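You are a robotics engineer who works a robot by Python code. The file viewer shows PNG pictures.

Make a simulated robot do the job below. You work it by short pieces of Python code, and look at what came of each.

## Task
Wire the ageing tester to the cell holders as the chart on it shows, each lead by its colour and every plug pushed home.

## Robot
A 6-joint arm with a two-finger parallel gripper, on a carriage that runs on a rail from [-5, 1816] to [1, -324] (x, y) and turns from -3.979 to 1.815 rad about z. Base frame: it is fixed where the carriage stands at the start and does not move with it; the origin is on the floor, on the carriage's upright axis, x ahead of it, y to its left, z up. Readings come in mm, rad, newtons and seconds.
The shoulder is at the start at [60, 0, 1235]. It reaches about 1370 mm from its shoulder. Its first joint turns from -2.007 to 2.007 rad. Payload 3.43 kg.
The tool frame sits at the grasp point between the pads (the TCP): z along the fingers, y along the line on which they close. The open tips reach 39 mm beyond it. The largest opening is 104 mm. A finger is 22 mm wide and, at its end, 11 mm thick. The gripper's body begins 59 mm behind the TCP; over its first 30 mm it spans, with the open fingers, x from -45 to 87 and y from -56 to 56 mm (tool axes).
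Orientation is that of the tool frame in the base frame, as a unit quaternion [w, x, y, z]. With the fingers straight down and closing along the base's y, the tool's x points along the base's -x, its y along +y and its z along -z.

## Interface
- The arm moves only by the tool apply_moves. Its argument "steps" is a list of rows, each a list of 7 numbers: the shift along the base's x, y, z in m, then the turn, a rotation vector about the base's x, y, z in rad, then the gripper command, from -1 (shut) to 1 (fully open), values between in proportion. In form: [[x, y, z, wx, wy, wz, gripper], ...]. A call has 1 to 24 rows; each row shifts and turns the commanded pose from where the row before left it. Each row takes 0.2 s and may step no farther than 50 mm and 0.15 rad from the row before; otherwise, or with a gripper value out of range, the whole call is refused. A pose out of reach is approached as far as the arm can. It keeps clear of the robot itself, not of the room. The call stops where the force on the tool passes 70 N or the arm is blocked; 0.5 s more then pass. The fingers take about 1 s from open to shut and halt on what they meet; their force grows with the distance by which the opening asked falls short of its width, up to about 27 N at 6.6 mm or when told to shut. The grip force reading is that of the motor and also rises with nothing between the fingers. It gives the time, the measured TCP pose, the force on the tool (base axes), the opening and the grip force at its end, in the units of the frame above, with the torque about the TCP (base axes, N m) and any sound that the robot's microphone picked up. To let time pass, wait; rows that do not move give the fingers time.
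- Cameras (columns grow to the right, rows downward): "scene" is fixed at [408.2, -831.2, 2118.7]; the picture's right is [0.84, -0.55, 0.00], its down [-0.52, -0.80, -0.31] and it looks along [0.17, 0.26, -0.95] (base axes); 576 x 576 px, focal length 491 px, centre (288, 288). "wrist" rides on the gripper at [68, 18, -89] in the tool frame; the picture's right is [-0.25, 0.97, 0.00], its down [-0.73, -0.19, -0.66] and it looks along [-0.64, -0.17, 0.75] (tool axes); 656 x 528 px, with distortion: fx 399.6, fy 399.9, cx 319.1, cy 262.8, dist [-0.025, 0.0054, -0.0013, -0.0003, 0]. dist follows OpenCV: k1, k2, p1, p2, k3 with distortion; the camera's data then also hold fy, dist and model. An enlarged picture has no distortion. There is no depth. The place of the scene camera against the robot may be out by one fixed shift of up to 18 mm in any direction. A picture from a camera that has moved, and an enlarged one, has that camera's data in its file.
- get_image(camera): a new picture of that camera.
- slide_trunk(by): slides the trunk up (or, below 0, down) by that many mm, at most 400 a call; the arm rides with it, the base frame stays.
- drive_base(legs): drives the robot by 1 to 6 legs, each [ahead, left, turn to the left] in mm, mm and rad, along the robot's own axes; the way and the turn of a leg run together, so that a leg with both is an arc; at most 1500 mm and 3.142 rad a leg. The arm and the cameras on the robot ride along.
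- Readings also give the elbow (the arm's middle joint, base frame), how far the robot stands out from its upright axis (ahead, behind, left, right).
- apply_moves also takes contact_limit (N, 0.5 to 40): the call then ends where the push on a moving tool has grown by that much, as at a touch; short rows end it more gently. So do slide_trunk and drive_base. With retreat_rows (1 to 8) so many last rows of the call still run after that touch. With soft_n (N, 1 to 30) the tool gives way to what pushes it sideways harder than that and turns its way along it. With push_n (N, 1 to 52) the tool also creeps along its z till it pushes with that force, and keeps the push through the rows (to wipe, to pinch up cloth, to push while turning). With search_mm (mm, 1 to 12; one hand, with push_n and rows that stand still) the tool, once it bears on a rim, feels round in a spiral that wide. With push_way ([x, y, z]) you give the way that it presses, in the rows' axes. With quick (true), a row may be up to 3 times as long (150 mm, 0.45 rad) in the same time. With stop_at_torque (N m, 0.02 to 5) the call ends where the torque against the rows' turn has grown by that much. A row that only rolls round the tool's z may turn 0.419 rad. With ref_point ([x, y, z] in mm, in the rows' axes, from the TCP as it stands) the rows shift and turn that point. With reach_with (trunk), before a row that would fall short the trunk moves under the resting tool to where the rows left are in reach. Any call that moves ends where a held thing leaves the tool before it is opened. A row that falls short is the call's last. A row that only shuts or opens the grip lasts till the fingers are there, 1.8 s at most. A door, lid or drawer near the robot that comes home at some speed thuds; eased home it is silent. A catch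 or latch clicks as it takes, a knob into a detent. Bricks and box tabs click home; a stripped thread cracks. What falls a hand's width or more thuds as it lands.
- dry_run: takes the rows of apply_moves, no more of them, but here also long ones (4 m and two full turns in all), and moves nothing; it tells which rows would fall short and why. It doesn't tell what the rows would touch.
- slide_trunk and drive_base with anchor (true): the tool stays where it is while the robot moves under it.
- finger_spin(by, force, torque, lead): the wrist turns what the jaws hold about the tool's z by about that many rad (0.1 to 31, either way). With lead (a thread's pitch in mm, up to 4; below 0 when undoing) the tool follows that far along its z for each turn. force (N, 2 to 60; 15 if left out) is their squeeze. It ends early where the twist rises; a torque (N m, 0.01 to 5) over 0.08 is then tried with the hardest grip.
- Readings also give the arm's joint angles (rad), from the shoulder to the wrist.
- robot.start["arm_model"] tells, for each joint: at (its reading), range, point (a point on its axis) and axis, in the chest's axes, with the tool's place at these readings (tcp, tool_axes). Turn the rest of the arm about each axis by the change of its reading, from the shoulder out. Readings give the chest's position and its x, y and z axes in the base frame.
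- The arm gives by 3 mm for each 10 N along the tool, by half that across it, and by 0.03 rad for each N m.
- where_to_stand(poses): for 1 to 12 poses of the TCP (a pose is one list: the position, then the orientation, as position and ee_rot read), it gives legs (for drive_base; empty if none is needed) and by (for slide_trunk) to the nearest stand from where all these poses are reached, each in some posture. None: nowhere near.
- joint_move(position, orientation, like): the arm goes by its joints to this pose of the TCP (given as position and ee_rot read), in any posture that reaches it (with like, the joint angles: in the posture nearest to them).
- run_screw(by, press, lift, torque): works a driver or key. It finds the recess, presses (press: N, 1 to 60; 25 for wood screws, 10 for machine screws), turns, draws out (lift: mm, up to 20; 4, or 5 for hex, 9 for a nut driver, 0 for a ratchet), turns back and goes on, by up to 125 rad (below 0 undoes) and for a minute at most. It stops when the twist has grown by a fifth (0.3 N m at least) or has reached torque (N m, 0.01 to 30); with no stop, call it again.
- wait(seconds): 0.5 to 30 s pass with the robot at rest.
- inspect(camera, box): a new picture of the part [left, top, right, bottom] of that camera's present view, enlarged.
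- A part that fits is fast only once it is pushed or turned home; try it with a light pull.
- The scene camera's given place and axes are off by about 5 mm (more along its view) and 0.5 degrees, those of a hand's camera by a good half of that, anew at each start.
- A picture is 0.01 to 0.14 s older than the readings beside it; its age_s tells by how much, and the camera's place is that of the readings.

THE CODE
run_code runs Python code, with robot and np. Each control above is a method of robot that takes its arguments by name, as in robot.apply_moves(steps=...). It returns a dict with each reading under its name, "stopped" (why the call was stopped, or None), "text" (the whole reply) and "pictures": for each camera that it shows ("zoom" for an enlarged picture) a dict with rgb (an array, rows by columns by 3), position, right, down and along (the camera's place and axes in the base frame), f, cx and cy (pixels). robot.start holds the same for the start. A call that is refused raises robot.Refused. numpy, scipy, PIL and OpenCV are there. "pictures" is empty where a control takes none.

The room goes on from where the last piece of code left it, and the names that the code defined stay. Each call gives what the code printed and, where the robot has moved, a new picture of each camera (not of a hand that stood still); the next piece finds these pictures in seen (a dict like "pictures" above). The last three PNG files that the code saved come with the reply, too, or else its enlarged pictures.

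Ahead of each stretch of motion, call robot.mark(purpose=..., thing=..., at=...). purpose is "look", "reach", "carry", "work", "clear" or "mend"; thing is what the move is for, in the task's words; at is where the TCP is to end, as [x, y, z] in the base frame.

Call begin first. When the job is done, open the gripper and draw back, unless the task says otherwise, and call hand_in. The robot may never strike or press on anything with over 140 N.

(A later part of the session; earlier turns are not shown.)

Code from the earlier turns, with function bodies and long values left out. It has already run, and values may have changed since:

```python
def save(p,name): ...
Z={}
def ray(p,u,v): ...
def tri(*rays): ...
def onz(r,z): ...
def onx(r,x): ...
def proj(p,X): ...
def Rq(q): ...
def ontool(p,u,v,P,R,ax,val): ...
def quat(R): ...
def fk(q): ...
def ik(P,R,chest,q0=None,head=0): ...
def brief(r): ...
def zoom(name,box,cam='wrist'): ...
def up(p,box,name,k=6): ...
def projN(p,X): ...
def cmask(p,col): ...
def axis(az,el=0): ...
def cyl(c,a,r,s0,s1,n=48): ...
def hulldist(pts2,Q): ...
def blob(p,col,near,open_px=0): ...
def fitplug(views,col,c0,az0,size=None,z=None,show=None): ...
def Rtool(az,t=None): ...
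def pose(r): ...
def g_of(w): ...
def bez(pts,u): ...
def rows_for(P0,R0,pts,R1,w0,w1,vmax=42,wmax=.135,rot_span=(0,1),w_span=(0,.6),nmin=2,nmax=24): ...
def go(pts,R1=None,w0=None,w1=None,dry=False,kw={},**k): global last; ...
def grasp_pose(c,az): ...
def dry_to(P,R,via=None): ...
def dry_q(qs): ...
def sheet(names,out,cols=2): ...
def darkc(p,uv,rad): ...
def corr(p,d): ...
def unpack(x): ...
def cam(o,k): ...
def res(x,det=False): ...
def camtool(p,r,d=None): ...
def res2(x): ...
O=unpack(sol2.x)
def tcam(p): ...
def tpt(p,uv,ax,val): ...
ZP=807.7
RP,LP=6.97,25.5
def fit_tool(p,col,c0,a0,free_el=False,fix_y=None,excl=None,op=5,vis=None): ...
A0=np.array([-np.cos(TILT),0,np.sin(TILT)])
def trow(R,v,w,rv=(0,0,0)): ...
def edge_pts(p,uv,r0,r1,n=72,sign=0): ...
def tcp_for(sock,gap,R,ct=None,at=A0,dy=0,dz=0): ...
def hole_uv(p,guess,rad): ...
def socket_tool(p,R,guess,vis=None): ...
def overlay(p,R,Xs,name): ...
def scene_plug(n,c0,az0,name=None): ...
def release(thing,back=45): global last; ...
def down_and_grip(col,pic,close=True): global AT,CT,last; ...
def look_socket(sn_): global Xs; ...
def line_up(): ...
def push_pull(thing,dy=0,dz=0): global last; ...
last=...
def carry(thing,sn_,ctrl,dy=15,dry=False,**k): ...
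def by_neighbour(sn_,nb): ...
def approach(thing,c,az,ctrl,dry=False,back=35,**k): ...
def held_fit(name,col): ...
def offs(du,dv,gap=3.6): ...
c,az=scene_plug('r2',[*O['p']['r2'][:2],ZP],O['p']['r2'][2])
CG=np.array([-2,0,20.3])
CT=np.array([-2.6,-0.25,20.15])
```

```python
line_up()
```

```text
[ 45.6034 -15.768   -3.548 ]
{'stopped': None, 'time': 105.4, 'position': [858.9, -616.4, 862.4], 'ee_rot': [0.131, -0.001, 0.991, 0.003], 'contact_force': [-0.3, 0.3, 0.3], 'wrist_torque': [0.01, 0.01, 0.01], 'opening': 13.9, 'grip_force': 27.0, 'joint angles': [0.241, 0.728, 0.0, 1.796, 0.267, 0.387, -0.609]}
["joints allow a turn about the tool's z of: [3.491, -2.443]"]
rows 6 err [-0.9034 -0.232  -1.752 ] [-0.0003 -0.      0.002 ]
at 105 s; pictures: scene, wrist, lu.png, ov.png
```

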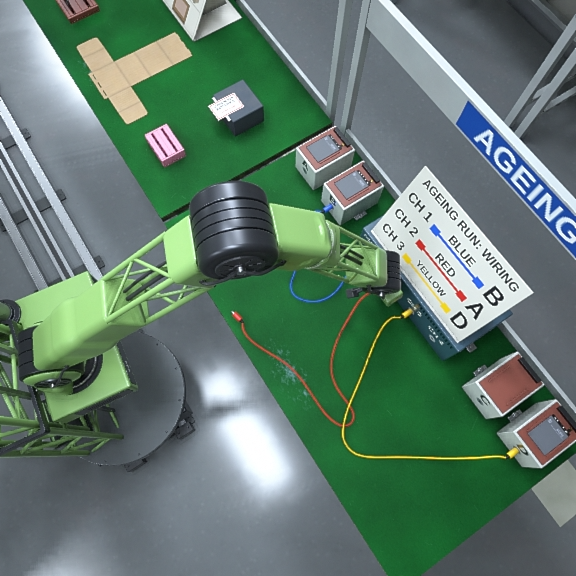

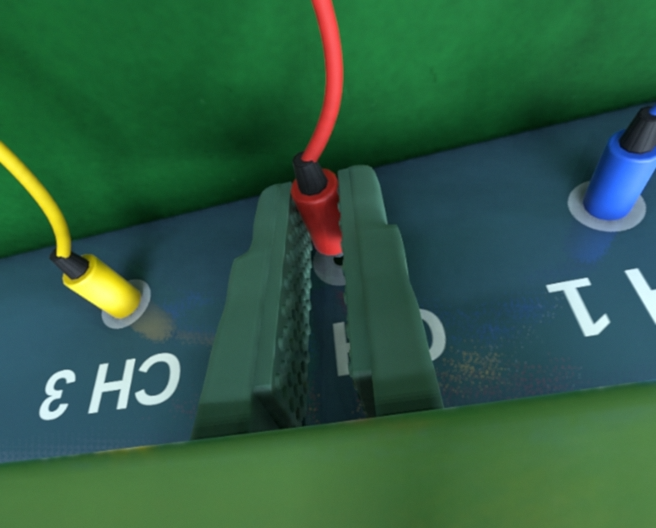

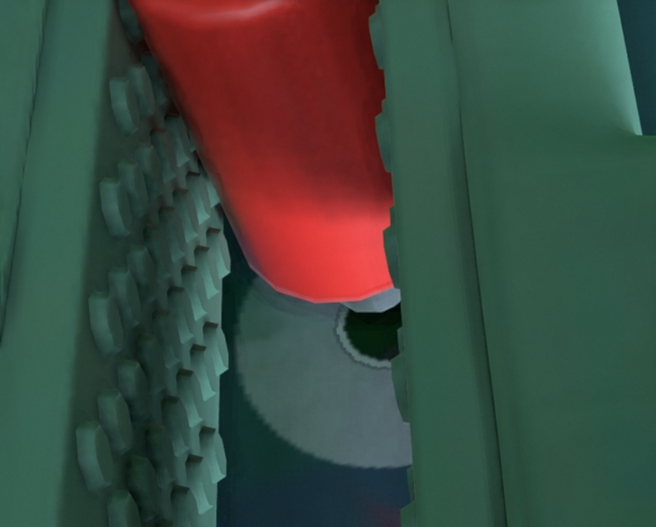

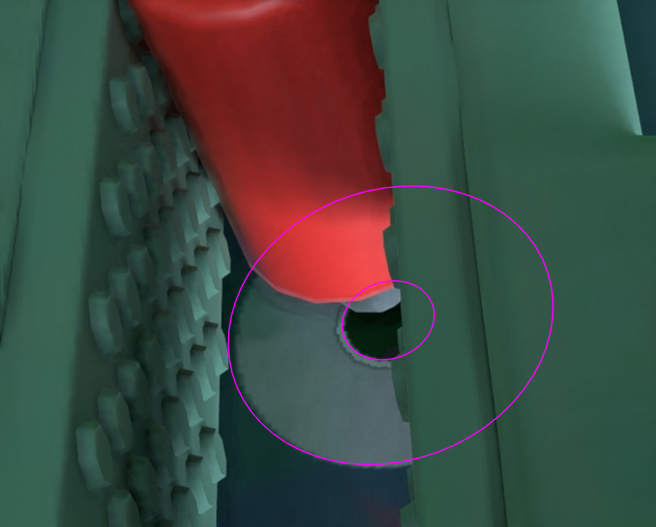

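```python
push_pull('push the red plug home in CH 2',0.2,0.1)
```

```text
{'stopped': None, 'time': 107.6, 'position': [874.2, -616.3, 863.5], 'ee_rot': [0.127, 0.002, 0.992, 0.001], 'contact_force': [-7.9, -0.5, -4.3], 'wrist_torque': [-0.04, 0.22, 0.0], 'opening': 13.9, 'grip_force': 27.1, 'joint angles': [0.234, 0.742, 0.0, 1.759, 0.236, 0.417, -0.569]}
["joints allow a turn about the tool's z of: [3.491, -2.443]", 'heard: snap']
[15.3  0.1  1.1]
{'stopped': None, 'time': 108.5, 'position': [874.1, -616.3, 863.3], 'ee_rot': [0.129, 0.0, 0.992, 0.003], 'contact_force': [-1.3, -0.7, -3.7], 'wrist_torque': [-0.04, 0.06, 0.0], 'opening': 13.9, 'grip_force': 27.0, 'joint angles': [0.234, 0.742, 0.0, 1.763, 0.244, 0.408, -0.579]}
['mean force: [-0.35, -1.12, -3.09]', "joints allow a turn about the tool's z of: [3.491, -2.443]"]
pull 3.3529411764705883 [-0.1  0.  -0.2]
at 109 s; pictures: scene, wrist, ov1.png, in.png, ov2.png
```

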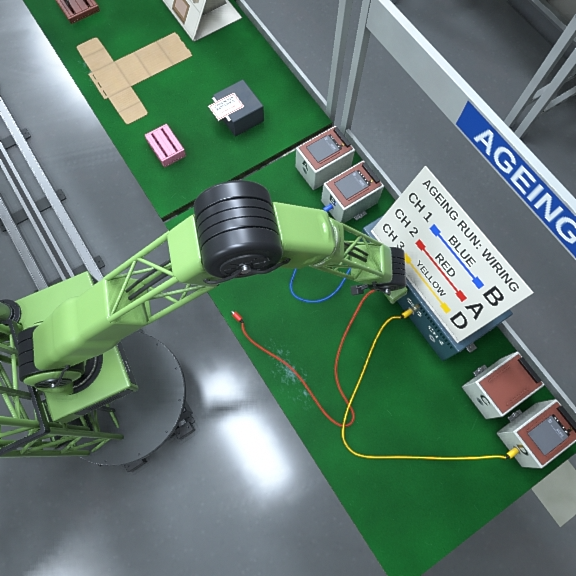

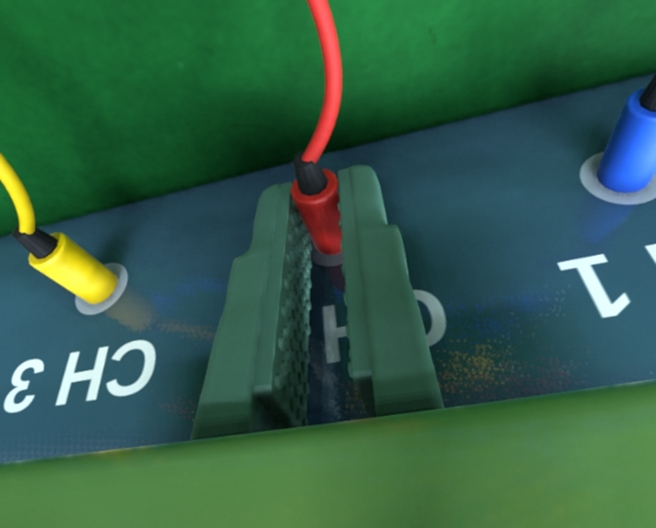

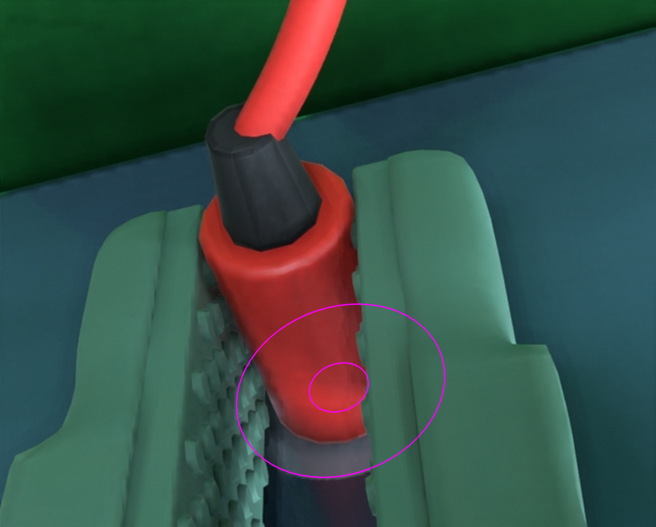

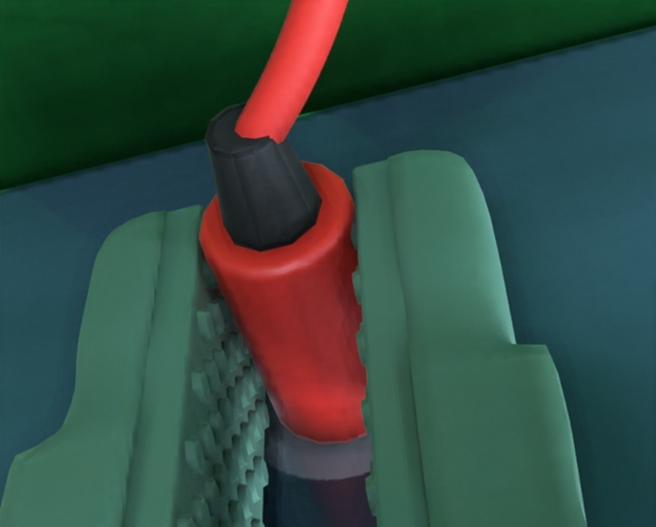

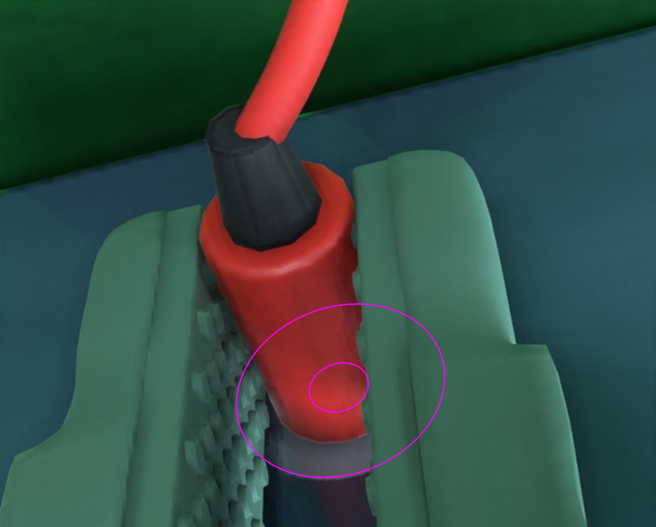

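```python
Ph=pose(last)[0]
last=robot.apply_moves(steps=[[-.0012,0,-.0006,0,0,0,-1]]+[[0,0,0,0,0,0,-1]]*2);brief(last);print(pose(last)[0]-Ph)
p=zoom('in',[230,120,430,280]);overlay(p,pose(last)[1],CT+A0*LP/2,'ov2.png')
c,az=scene_plug('r1',[*O['p']['r1'][:2],ZP],O['p']['r1'][2])
ch=np.array(last['chest position']);print(ch,last['robot x, y, heading'])
for dz in (0,-20,-40):
  for daz in (0,-3):
    for t in (15,13):
        Rg=Rtool(az+np.radians(daz),np.radians(t));Pg=c-axis(az)*2-Rg[:,2]*20.2
        print(dz,daz,t,*ik(Pg,Rg,ch+[0,0,dz],q0=[0.2,0.6,0,2.4,0.6,0.4,-2.7],head=-0.131))
```

```text
{'stopped': None, 'time': 109.2, 'position': [873.9, -616.3, 863.2], 'ee_rot': [0.133, 0.0, 0.991, 0.002], 'contact_force': [6.7, -1.3, -0.8], 'wrist_torque': [-0.01, -0.12, -0.04], 'opening': 13.9, 'grip_force': 26.9, 'joint angles': [0.236, 0.74, 0.0, 1.768, 0.255, 0.398, -0.59]}
['mean force: [7.61, -1.18, -0.57]', "joints allow a turn about the tool's z of: [3.491, -2.443]"]
[-0.2  0.  -0.1]
r1 [ 494.4187 -456.3072  807.7   ] 102.05769832228162 0.2329100820025055
[   1.5 -318.8  934.8] [0.4, -319.0, -0.129]
0 0 15 [ 0.2729  0.5699  0.      2.5107  0.794   0.3012 -2.9727] 5.047354716792357e-13
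0 0 13 [ 0.2594  0.5644  0.      2.5194  0.7917  0.2639 -2.9581] 4.701219713513539e-13
0 -3 15 [ 0.2765  0.569   0.      2.5163  0.8475  0.2959 -2.9779] 5.384840846659781e-10
0 -3 13 [ 0.2625  0.5637  0.      2.5243  0.8452  0.2591 -2.9626] 2.2905162095122616e-12
-20 0 15 [ 0.2729  0.5304  0.      2.5012  0.6935  0.3373 -2.8669] 1.7372716602468196e-13
-20 0 13 [ 0.2594  0.5246  0.      2.5097  0.677   0.3008 -2.8386] 5.709430344883092e-13
-20 -3 15 [ 0.2765  0.5293  0.      2.5067  0.7389  0.3305 -2.8637] 1.0924161207848858e-13
-20 -3 13 [ 0.2625  0.5236  0.      2.5145  0.7212  0.2945 -2.8337] 2.5630669067768824e-13
-40 0 15 [ 0.2729  0.4917  0.      2.49    0.6123  0.377  -2.7802] 3.1885923864645474e-13
-40 0 13 [ 0.2594  0.4856  0.      2.4983  0.5873  0.3416 -2.7442] 1.5536963299638622e-13
-40 -3 15 [ 0.2765  0.4903  0.      2.4955  0.6508  0.3691 -2.77  ] 5.802200178048583e-13
-40 -3 13 [ 0.2625  0.4844  0.      2.5031  0.6239  0.3342 -2.7314] 7.174717019793992e-13
at 109 s; pictures: scene, wrist, in.png, ov2.png, sp.png
```

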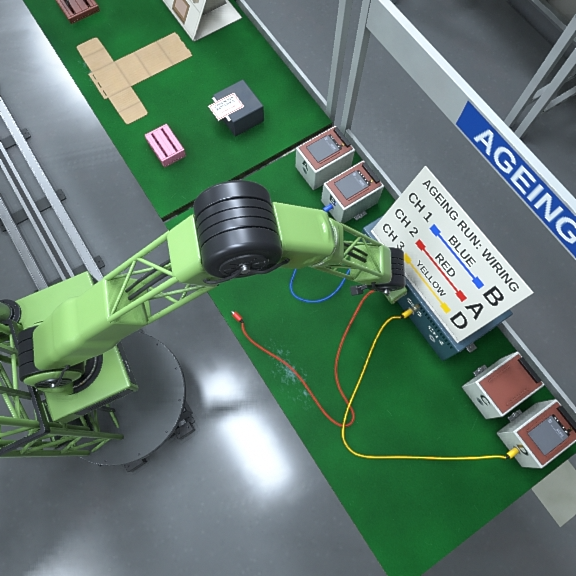

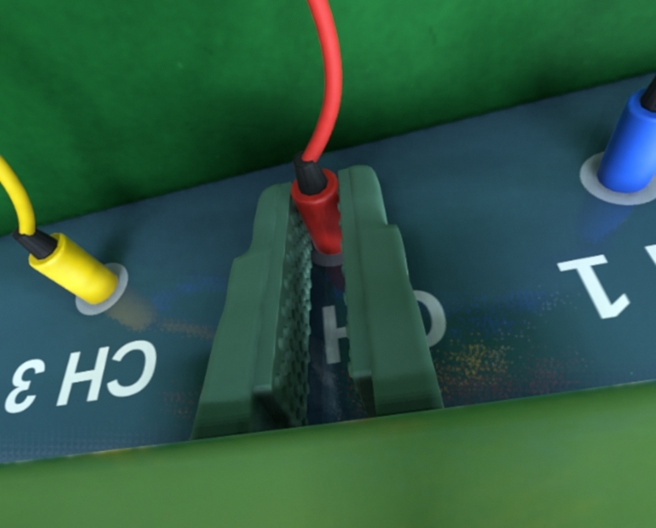

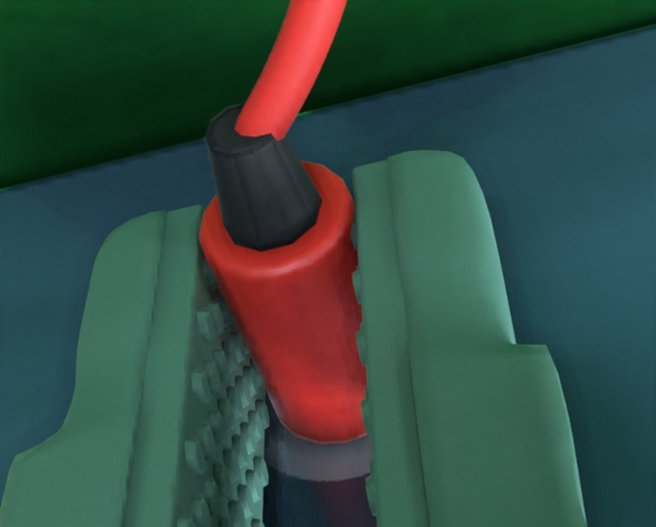

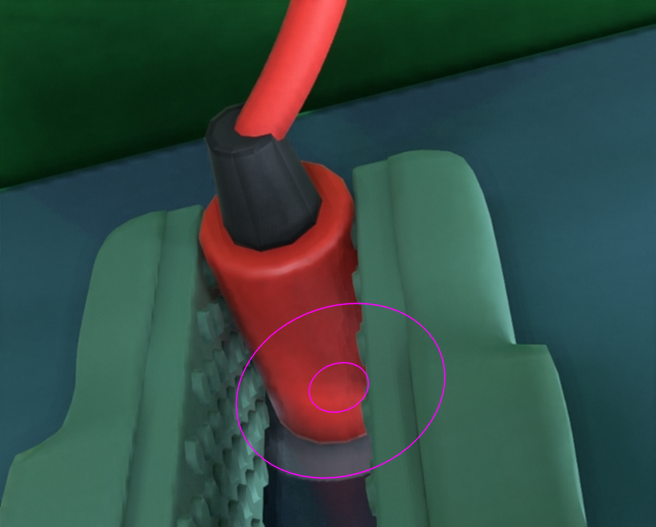

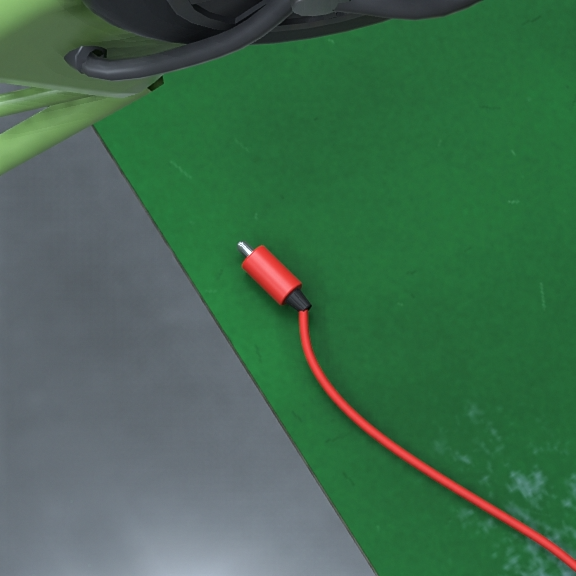

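```python
P,R=pose(last);T=P-R[:,2]*45
robot.mark(purpose='clear',thing='red plug in CH 2',at=T.tolist())
last=robot.apply_moves(steps=[[.001,0,0,0,0,0,g_of(21)]]+[trow(R,[0,0,-45*f],21) for f in (.2,.35,.45)]);brief(last)
Pg,Rg=grasp_pose(c,az);Pp=Pg-Rg[:,2]*35;P,R=pose(last)
ctrl=lambda P,Pp,z:[P+[-120,20,20],Pp-z*70+[25,15,0]]
rows=rows_for(P,R,ctrl(P,Pp,Rg[:,2])+[Pp],Rg,21,21,rot_span=(.08,.95))+[trow(Rg,[0,0,18.5],21)]*2
t=robot.dry_run(steps=rows)['text'];print(len(rows),t)
if 'every row' in t:
    approach('red lead, second plug',c,az,ctrl)
    print(fit_tool(Z['g1'],'r',CG+[0,0,35],A0,vis='fit.png'))
```

```text
{'stopped': None, 'time': 111.2, 'position': [859.8, -616.0, 905.2], 'ee_rot': [0.133, 0.001, 0.991, 0.002], 'contact_force': [0.2, -0.2, 0.0], 'wrist_torque': [0.02, -0.04, -0.02], 'opening': 20.6, 'grip_force': 0.1, 'joint angles': [0.241, 0.682, 0.0, 1.777, 0.232, 0.447, -0.569]}
["joints allow a turn about the tool's z of: [3.491, -2.443]"]
19 every row is in reach
17 every row is in reach
{'stopped': None, 'time': 115.0, 'position': [498.8, -471.7, 861.4], 'ee_rot': [-0.08, 0.772, -0.623, -0.097], 'contact_force': [0.9, 0.0, -0.9], 'wrist_torque': [0.0, 0.01, -0.02], 'opening': 20.6, 'grip_force': 0.1, 'joint angles': [0.283, 0.503, 0.0, 2.482, 0.602, 0.367, -2.782]}
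["joints allow a turn about the tool's z of: [5.76, -0.175]"]
rows 17 err [0.9791 0.5347 0.3809] [-0.0089 -0.0046  0.002 ]
(array([-3.2152,  1.6893, 58.4866]), array([-0.9659,  0.0044,  0.259 ]), array([ 0.0044, -0.0002]), np.float64(0.07284811325132819))
at 115 s; pictures: scene, wrist, g1.png, fit.png
```

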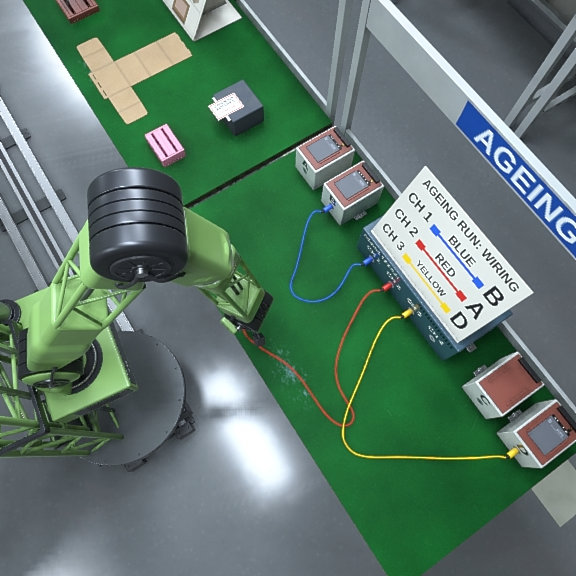

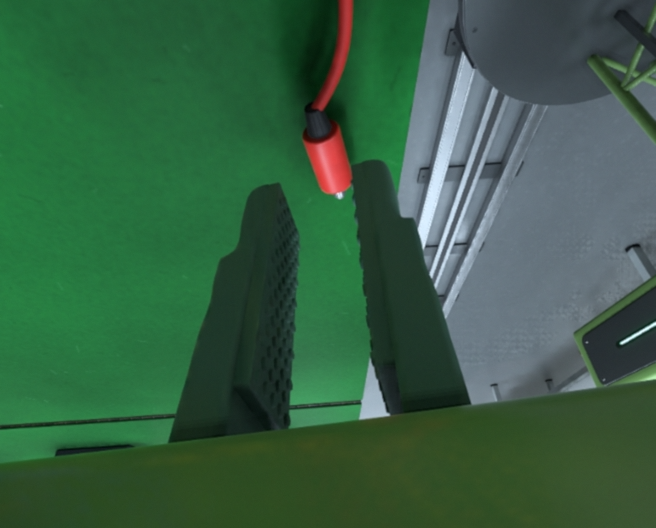

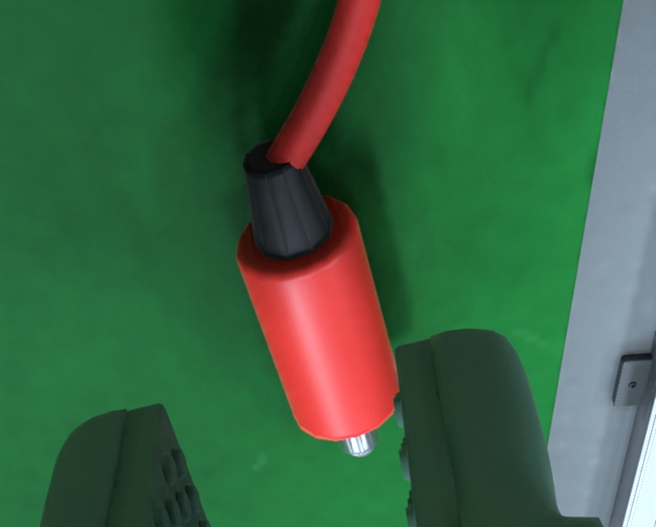

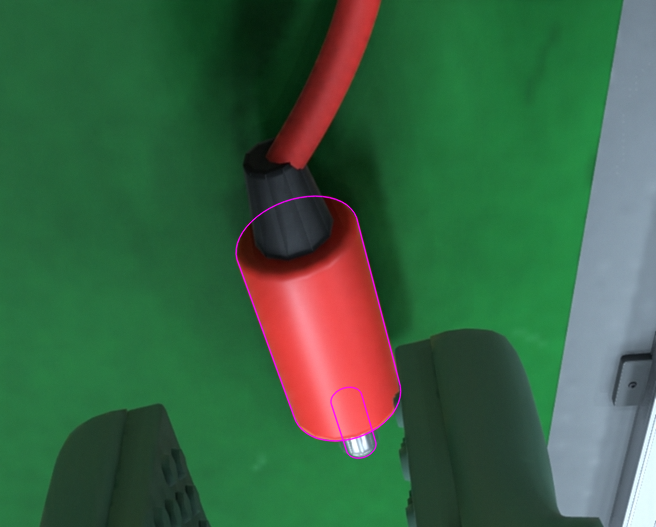

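```python
CG=np.array([-2,0,20.6])
P,R=pose(last);t=robot.dry_run(steps=[trow(R,[-1.2,1.7,20],21),trow(R,[0,0,18.5],21)])['text'];print(t)
if 'every row' in t:
    down_and_grip('r',Z['g1']);CT[1]=-0.2;print(CT,held_fit('held','r'))
```

```text
every row is in reach
plug in tool [-3.2152  1.6893 58.4866] [ 0.0044 -0.0002] 0.07284811296425184
{'stopped': None, 'time': 117.2, 'position': [495.0, -463.3, 826.3], 'ee_rot': [-0.079, 0.772, -0.624, -0.097], 'contact_force': [0.5, -0.3, 0.0], 'wrist_torque': [-0.02, -0.02, 0.01], 'opening': 20.6, 'grip_force': 0.0, 'joint angles': [0.267, 0.571, 0.0, 2.517, 0.808, 0.286, -2.985]}
["joints allow a turn about the tool's z of: [5.934, 0.0]"]
before closing [-2.9181 -0.3076 20.4865] [ 0.0065 -0.0004] 0.0784238723323969
{'stopped': None, 'time': 118.2, 'position': [494.9, -463.3, 826.4], 'ee_rot': [-0.079, 0.772, -0.624, -0.097], 'contact_force': [0.2, 0.1, -0.5], 'wrist_torque': [0.0, 0.0, -0.01], 'opening': 14.0, 'grip_force': 26.8, 'joint angles': [0.267, 0.571, 0.0, 2.517, 0.808, 0.286, -2.985]}
['mean force: [0.03, 0.16, 0.08]', "joints allow a turn about the tool's z of: [5.934, 0.0]"]
[-2.9181 -0.2    20.4865] (array([-3.3496, -0.3102, 21.2182]), array([-0.9658, -0.0122,  0.2589]), array([-0.0122, -0.0001]), np.float64(0.07446922010700566))
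at 118 s; pictures: scene, wrist, held.png, cmp.png, fit.png
```

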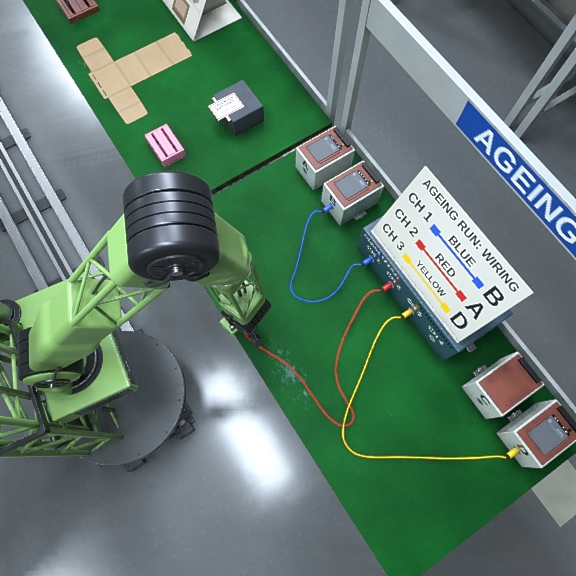

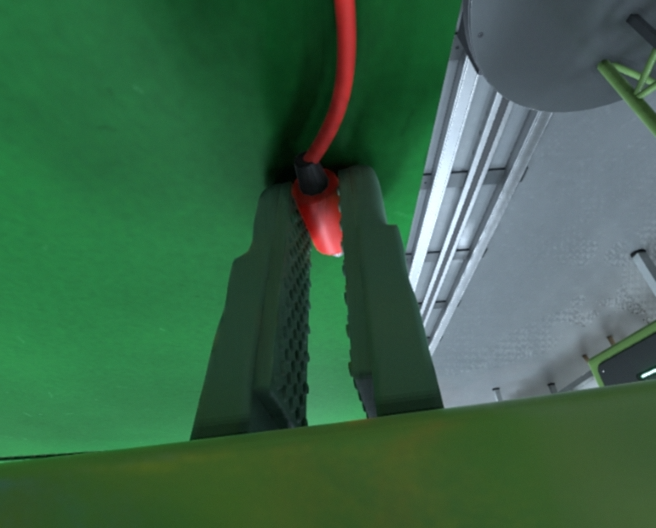

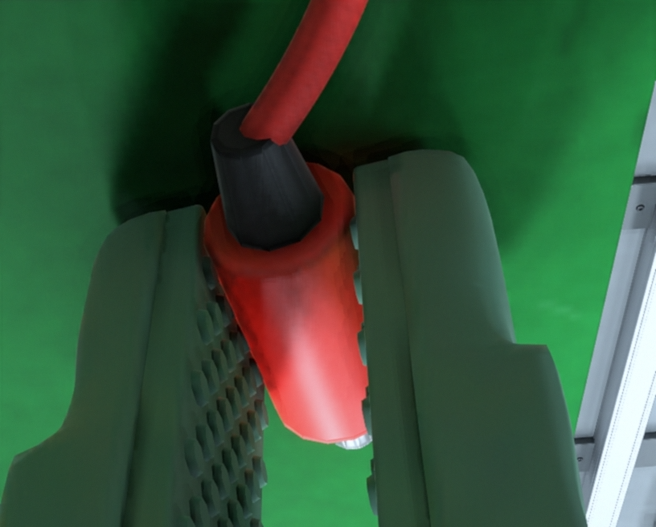

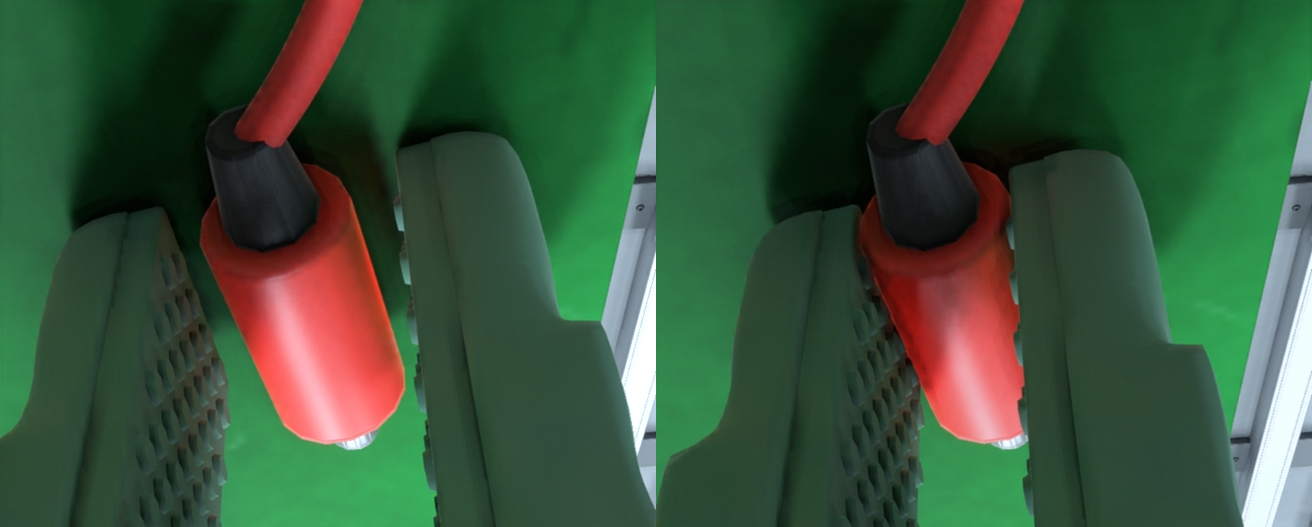

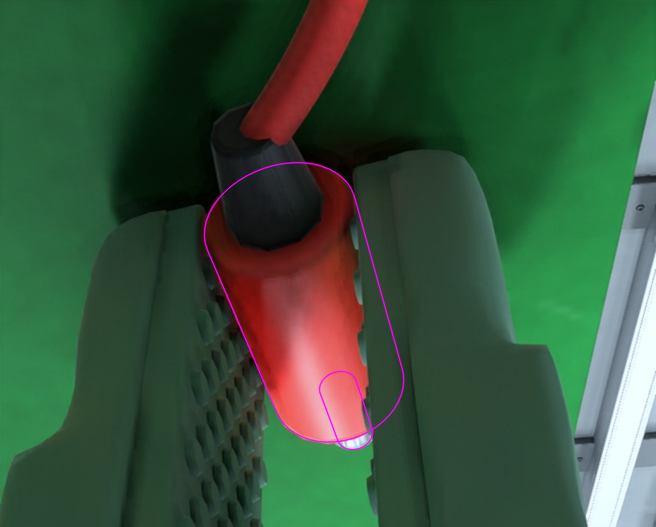

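```python
CT=np.array([-3.0,-0.2,20.7])
carry('red lead, second plug to holder A','A',lambda P,T:[P+[0,0,110],[600,-280,950],T+[-85,-15,45]],rot_span=(.1,.92),vmax=33)
```

```text
18 every row is in reach
[[495.0, -463.0, 826.0], [504.0, -448.0, 873.0], [529.0, -411.0, 903.0], [567.0, -361.0, 920.0], [613.0, -309.0, 924.0], [665.0, -259.0, 920.0], [718.0, -219.0, 907.0], [770.0, -191.0, 889.0], [816.0, -176.0, 868.0]]
{'stopped': None, 'time': 122.4, 'position': [816.1, -174.7, 866.3], 'ee_rot': [0.133, 0.002, 0.991, -0.002], 'contact_force': [1.3, 0.6, -0.2], 'wrist_torque': [-0.02, -0.01, 0.01], 'opening': 14.0, 'grip_force': 27.1, 'joint angles': [-0.347, 0.651, 0.0, 1.991, -0.243, 0.246, 0.447]}
["joints allow a turn about the tool's z of: [2.618, -3.491]"]
rows 18 err [ 0.0223  1.5992 -1.3319] [-0.0034 -0.005  -0.0045]
ring fit [-0.0565  0.0462 11.0586] 58 on prior plane [-66.8127 -15.7678  40.2267]
guess [-66.8796 -16.39    39.9924] socket [-67.3129 -15.8874  40.6941] [ 891.6882 -191.0012  844.8494]
at 122 s; pictures: scene, wrist, s.png, cmp.png, sock.png
```

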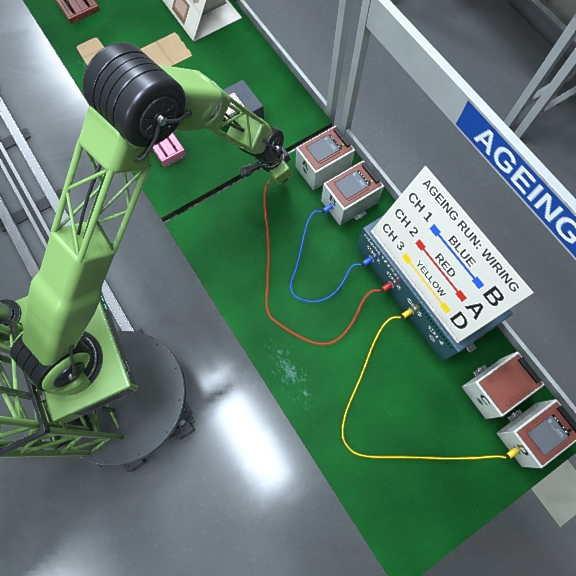

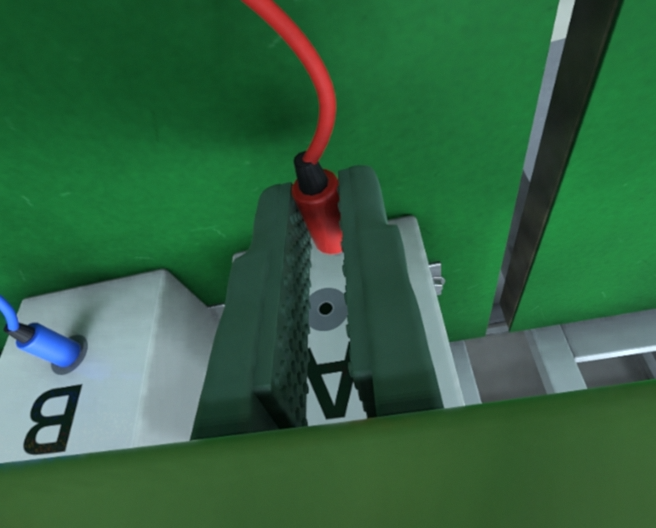

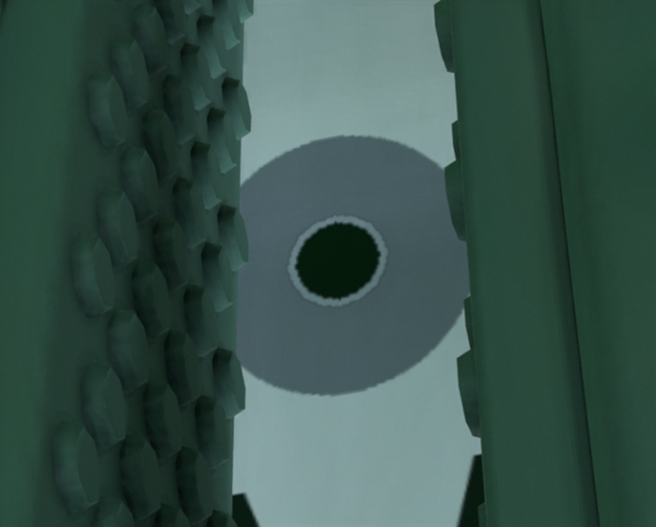

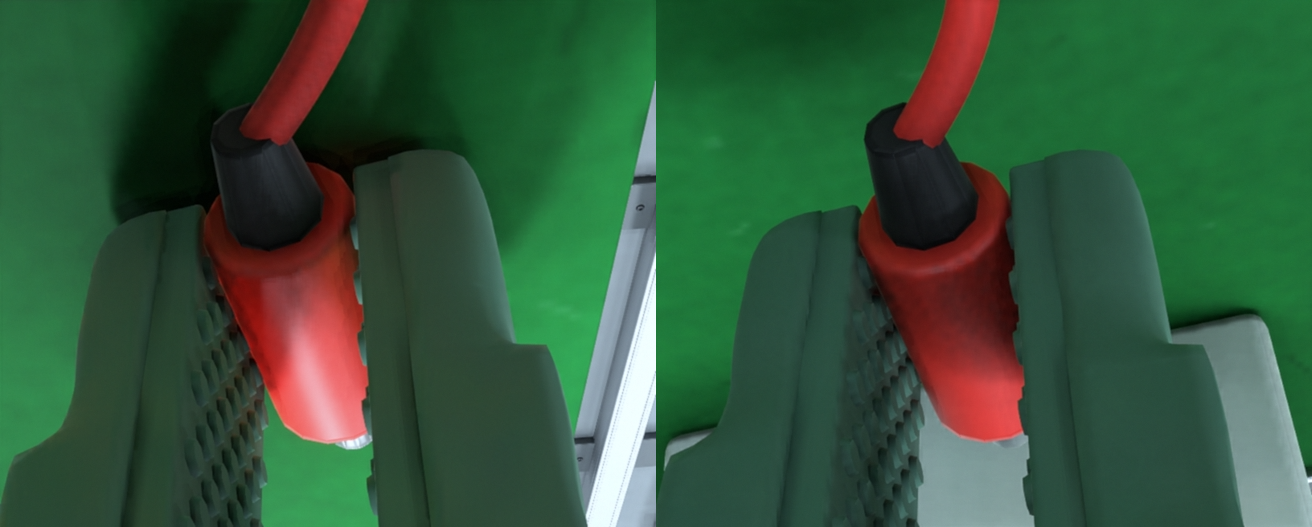

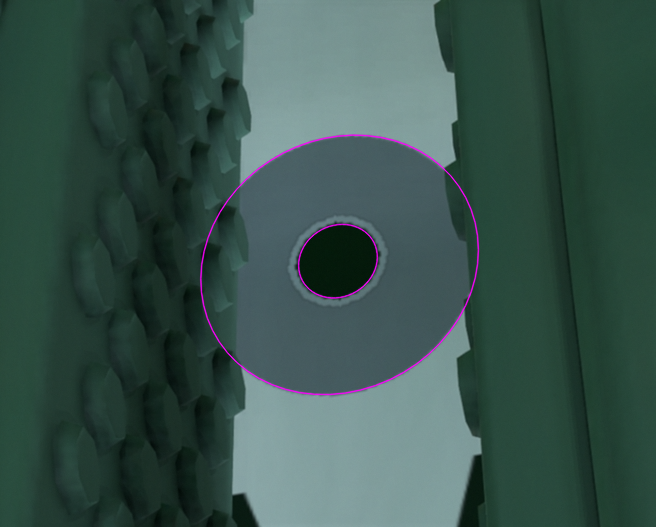

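```python
line_up()
```

```text
[ 45.4881 -15.9004  -2.3844]
{'stopped': None, 'time': 124.0, 'position': [856.4, -190.6, 864.6], 'ee_rot': [0.132, 0.002, 0.991, -0.002], 'contact_force': [0.1, 0.1, -0.1], 'wrist_torque': [-0.01, 0.01, 0.03], 'opening': 14.0, 'grip_force': 27.0, 'joint angles': [-0.312, 0.686, 0.0, 1.906, -0.173, 0.293, 0.342]}
["joints allow a turn about the tool's z of: [2.618, -3.316]"]
rows 6 err [-1.1881  0.0004  0.6844] [ 0.     0.002 -0.   ]
at 124 s; pictures: scene, wrist, lu.png, ov.png
```

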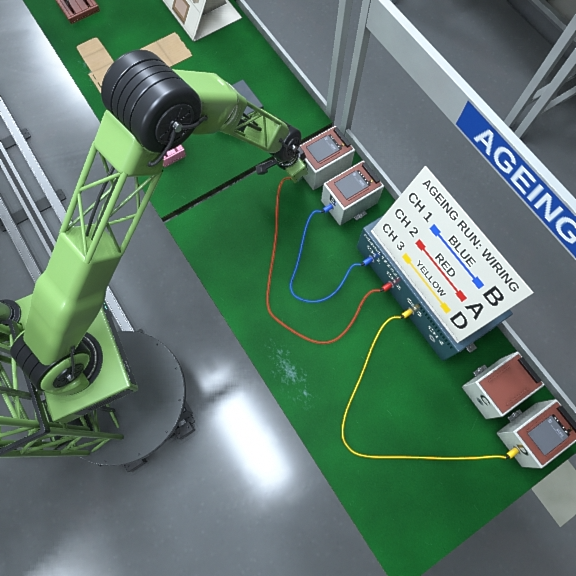

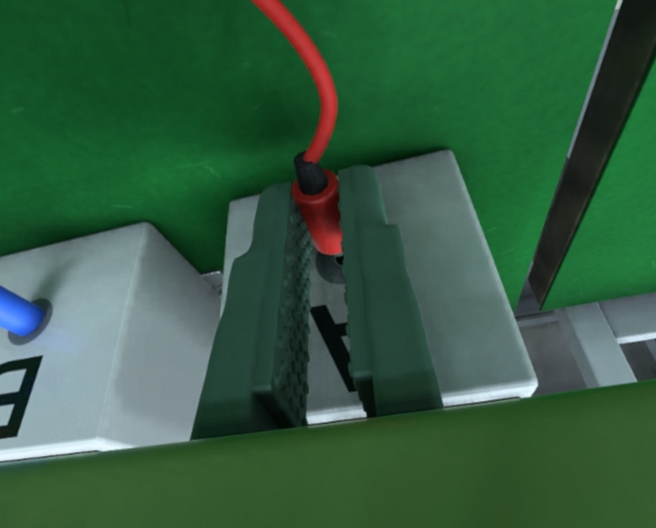

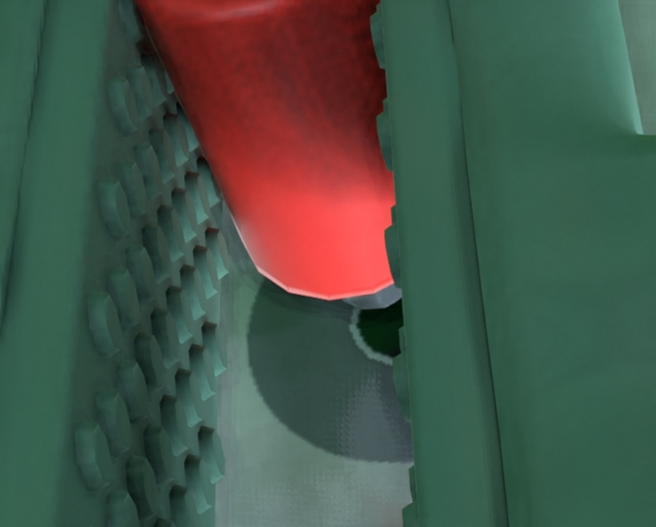

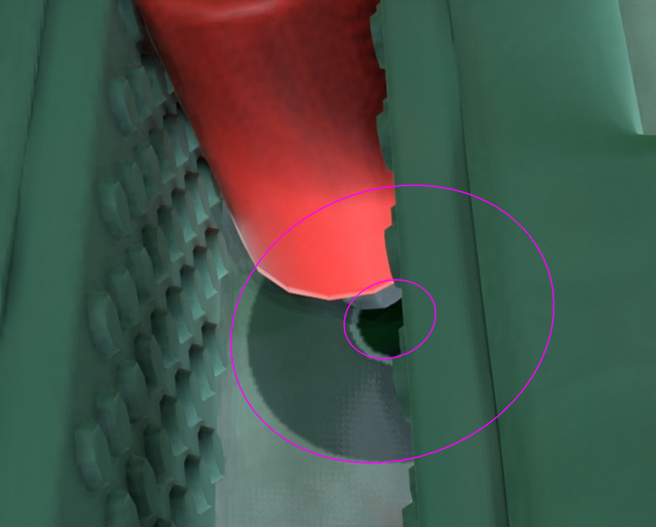

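```python
D=offs(14,-2,4.2)
push_pull('push the red plug home in holder A',float(D[1]),float(D[2]))
```

```text
[ 4.2     0.9155 -0.0625]
{'stopped': None, 'time': 126.3, 'position': [869.8, -190.7, 863.3], 'ee_rot': [0.127, 0.002, 0.992, -0.003], 'contact_force': [-9.0, -0.2, -4.7], 'wrist_torque': [0.0, 0.26, -0.04], 'opening': 13.7, 'grip_force': 26.8, 'joint angles': [-0.311, 0.7, 0.0, 1.868, -0.152, 0.326, 0.319]}
["joints allow a turn about the tool's z of: [2.618, -3.316]", 'heard: snap']
[13.4 -0.1 -1.3]
{'stopped': None, 'time': 127.1, 'position': [869.7, -190.7, 863.0], 'ee_rot': [0.133, 0.002, 0.991, -0.002], 'contact_force': [2.7, -2.2, -1.1], 'wrist_torque': [-0.02, 0.0, -0.01], 'opening': 13.7, 'grip_force': 26.9, 'joint angles': [-0.312, 0.698, 0.0, 1.874, -0.168, 0.309, 0.337]}
['mean force: [2.65, -2.48, -0.64]', "joints allow a turn about the tool's z of: [2.618, -3.316]"]
pull 3.6764705882352944 [-0.1  0.  -0.3]
at 127 s; pictures: scene, wrist, ov1.png, in.png, ov2.png
```

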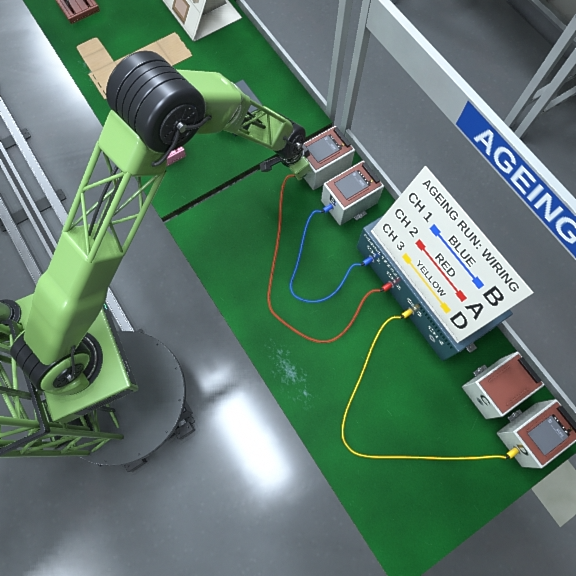

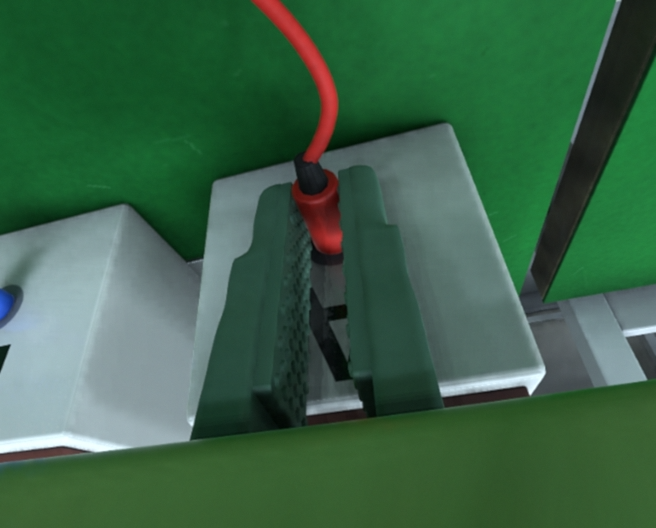

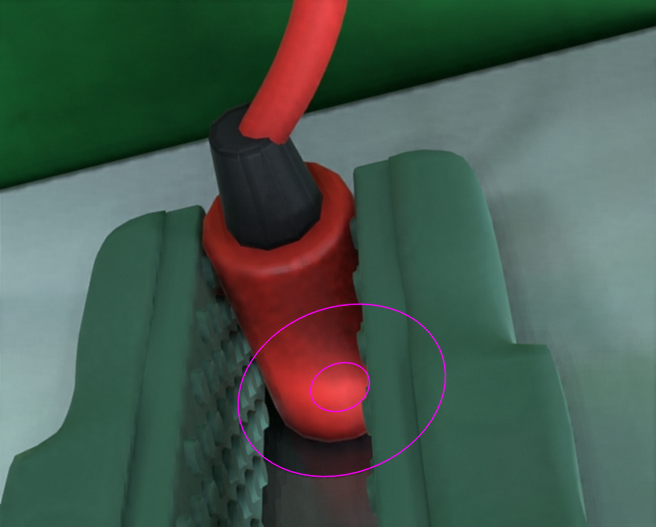

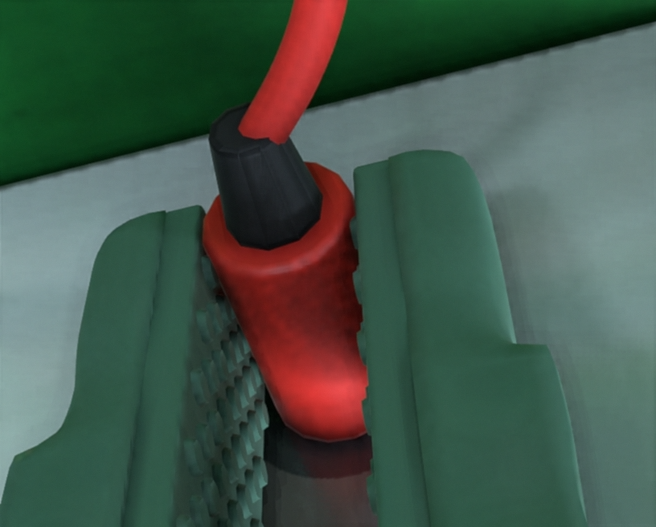

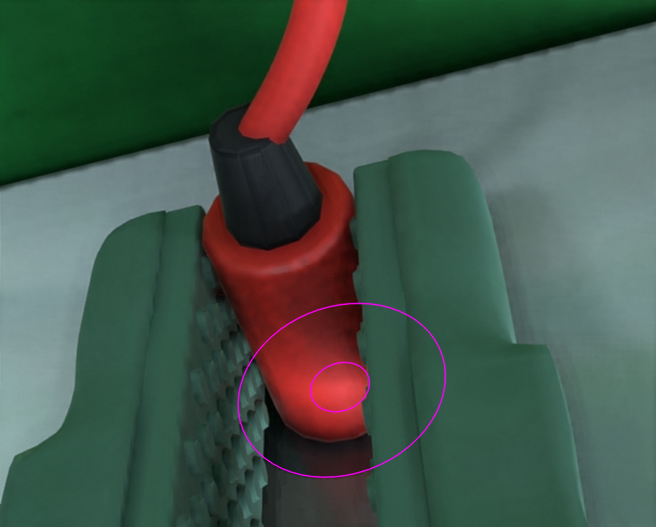

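```python
P,R=pose(last);T=np.array([700,-250,1040.])
robot.mark(purpose='clear',thing='red plug in holder A',at=T.tolist())
rows=[[0,0,0,0,0,0,g_of(21)]]+rows_for(P,R,[P-R[:,2]*110,P-R[:,2]*150+[-40,-15,0],T],R,21,104,w_span=(.2,.9))
t=robot.dry_run(steps=rows)['text'];print(t)
if 'every row' in t:
    last=robot.apply_moves(steps=rows);brief(last)
zoom('f1',[280,130,390,240],'scene');zoom('f2',[345,235,445,335],'scene');zoom('f3',[476,400,576,500],'scene');zoom('f4',[240,120,576,480],'scene')
sheet(['f1','f2','f3','f4'],'final.png')
```

```text
every row is in reach
{'stopped': None, 'time': 129.8, 'position': [700.2, -249.8, 1041.3], 'ee_rot': [0.133, 0.001, 0.991, 0.0], 'contact_force': [1.1, -0.3, -0.1], 'wrist_torque': [-0.03, 0.02, -0.05], 'opening': 103.3, 'grip_force': 0.0, 'joint angles': [-0.264, 0.321, 0.0, 2.135, -0.086, 0.422, 0.206]}
["joints allow a turn about the tool's z of: [2.793, -3.142]"]
at 130 s; pictures: scene, wrist, f3.png, f4.png, final.png
```

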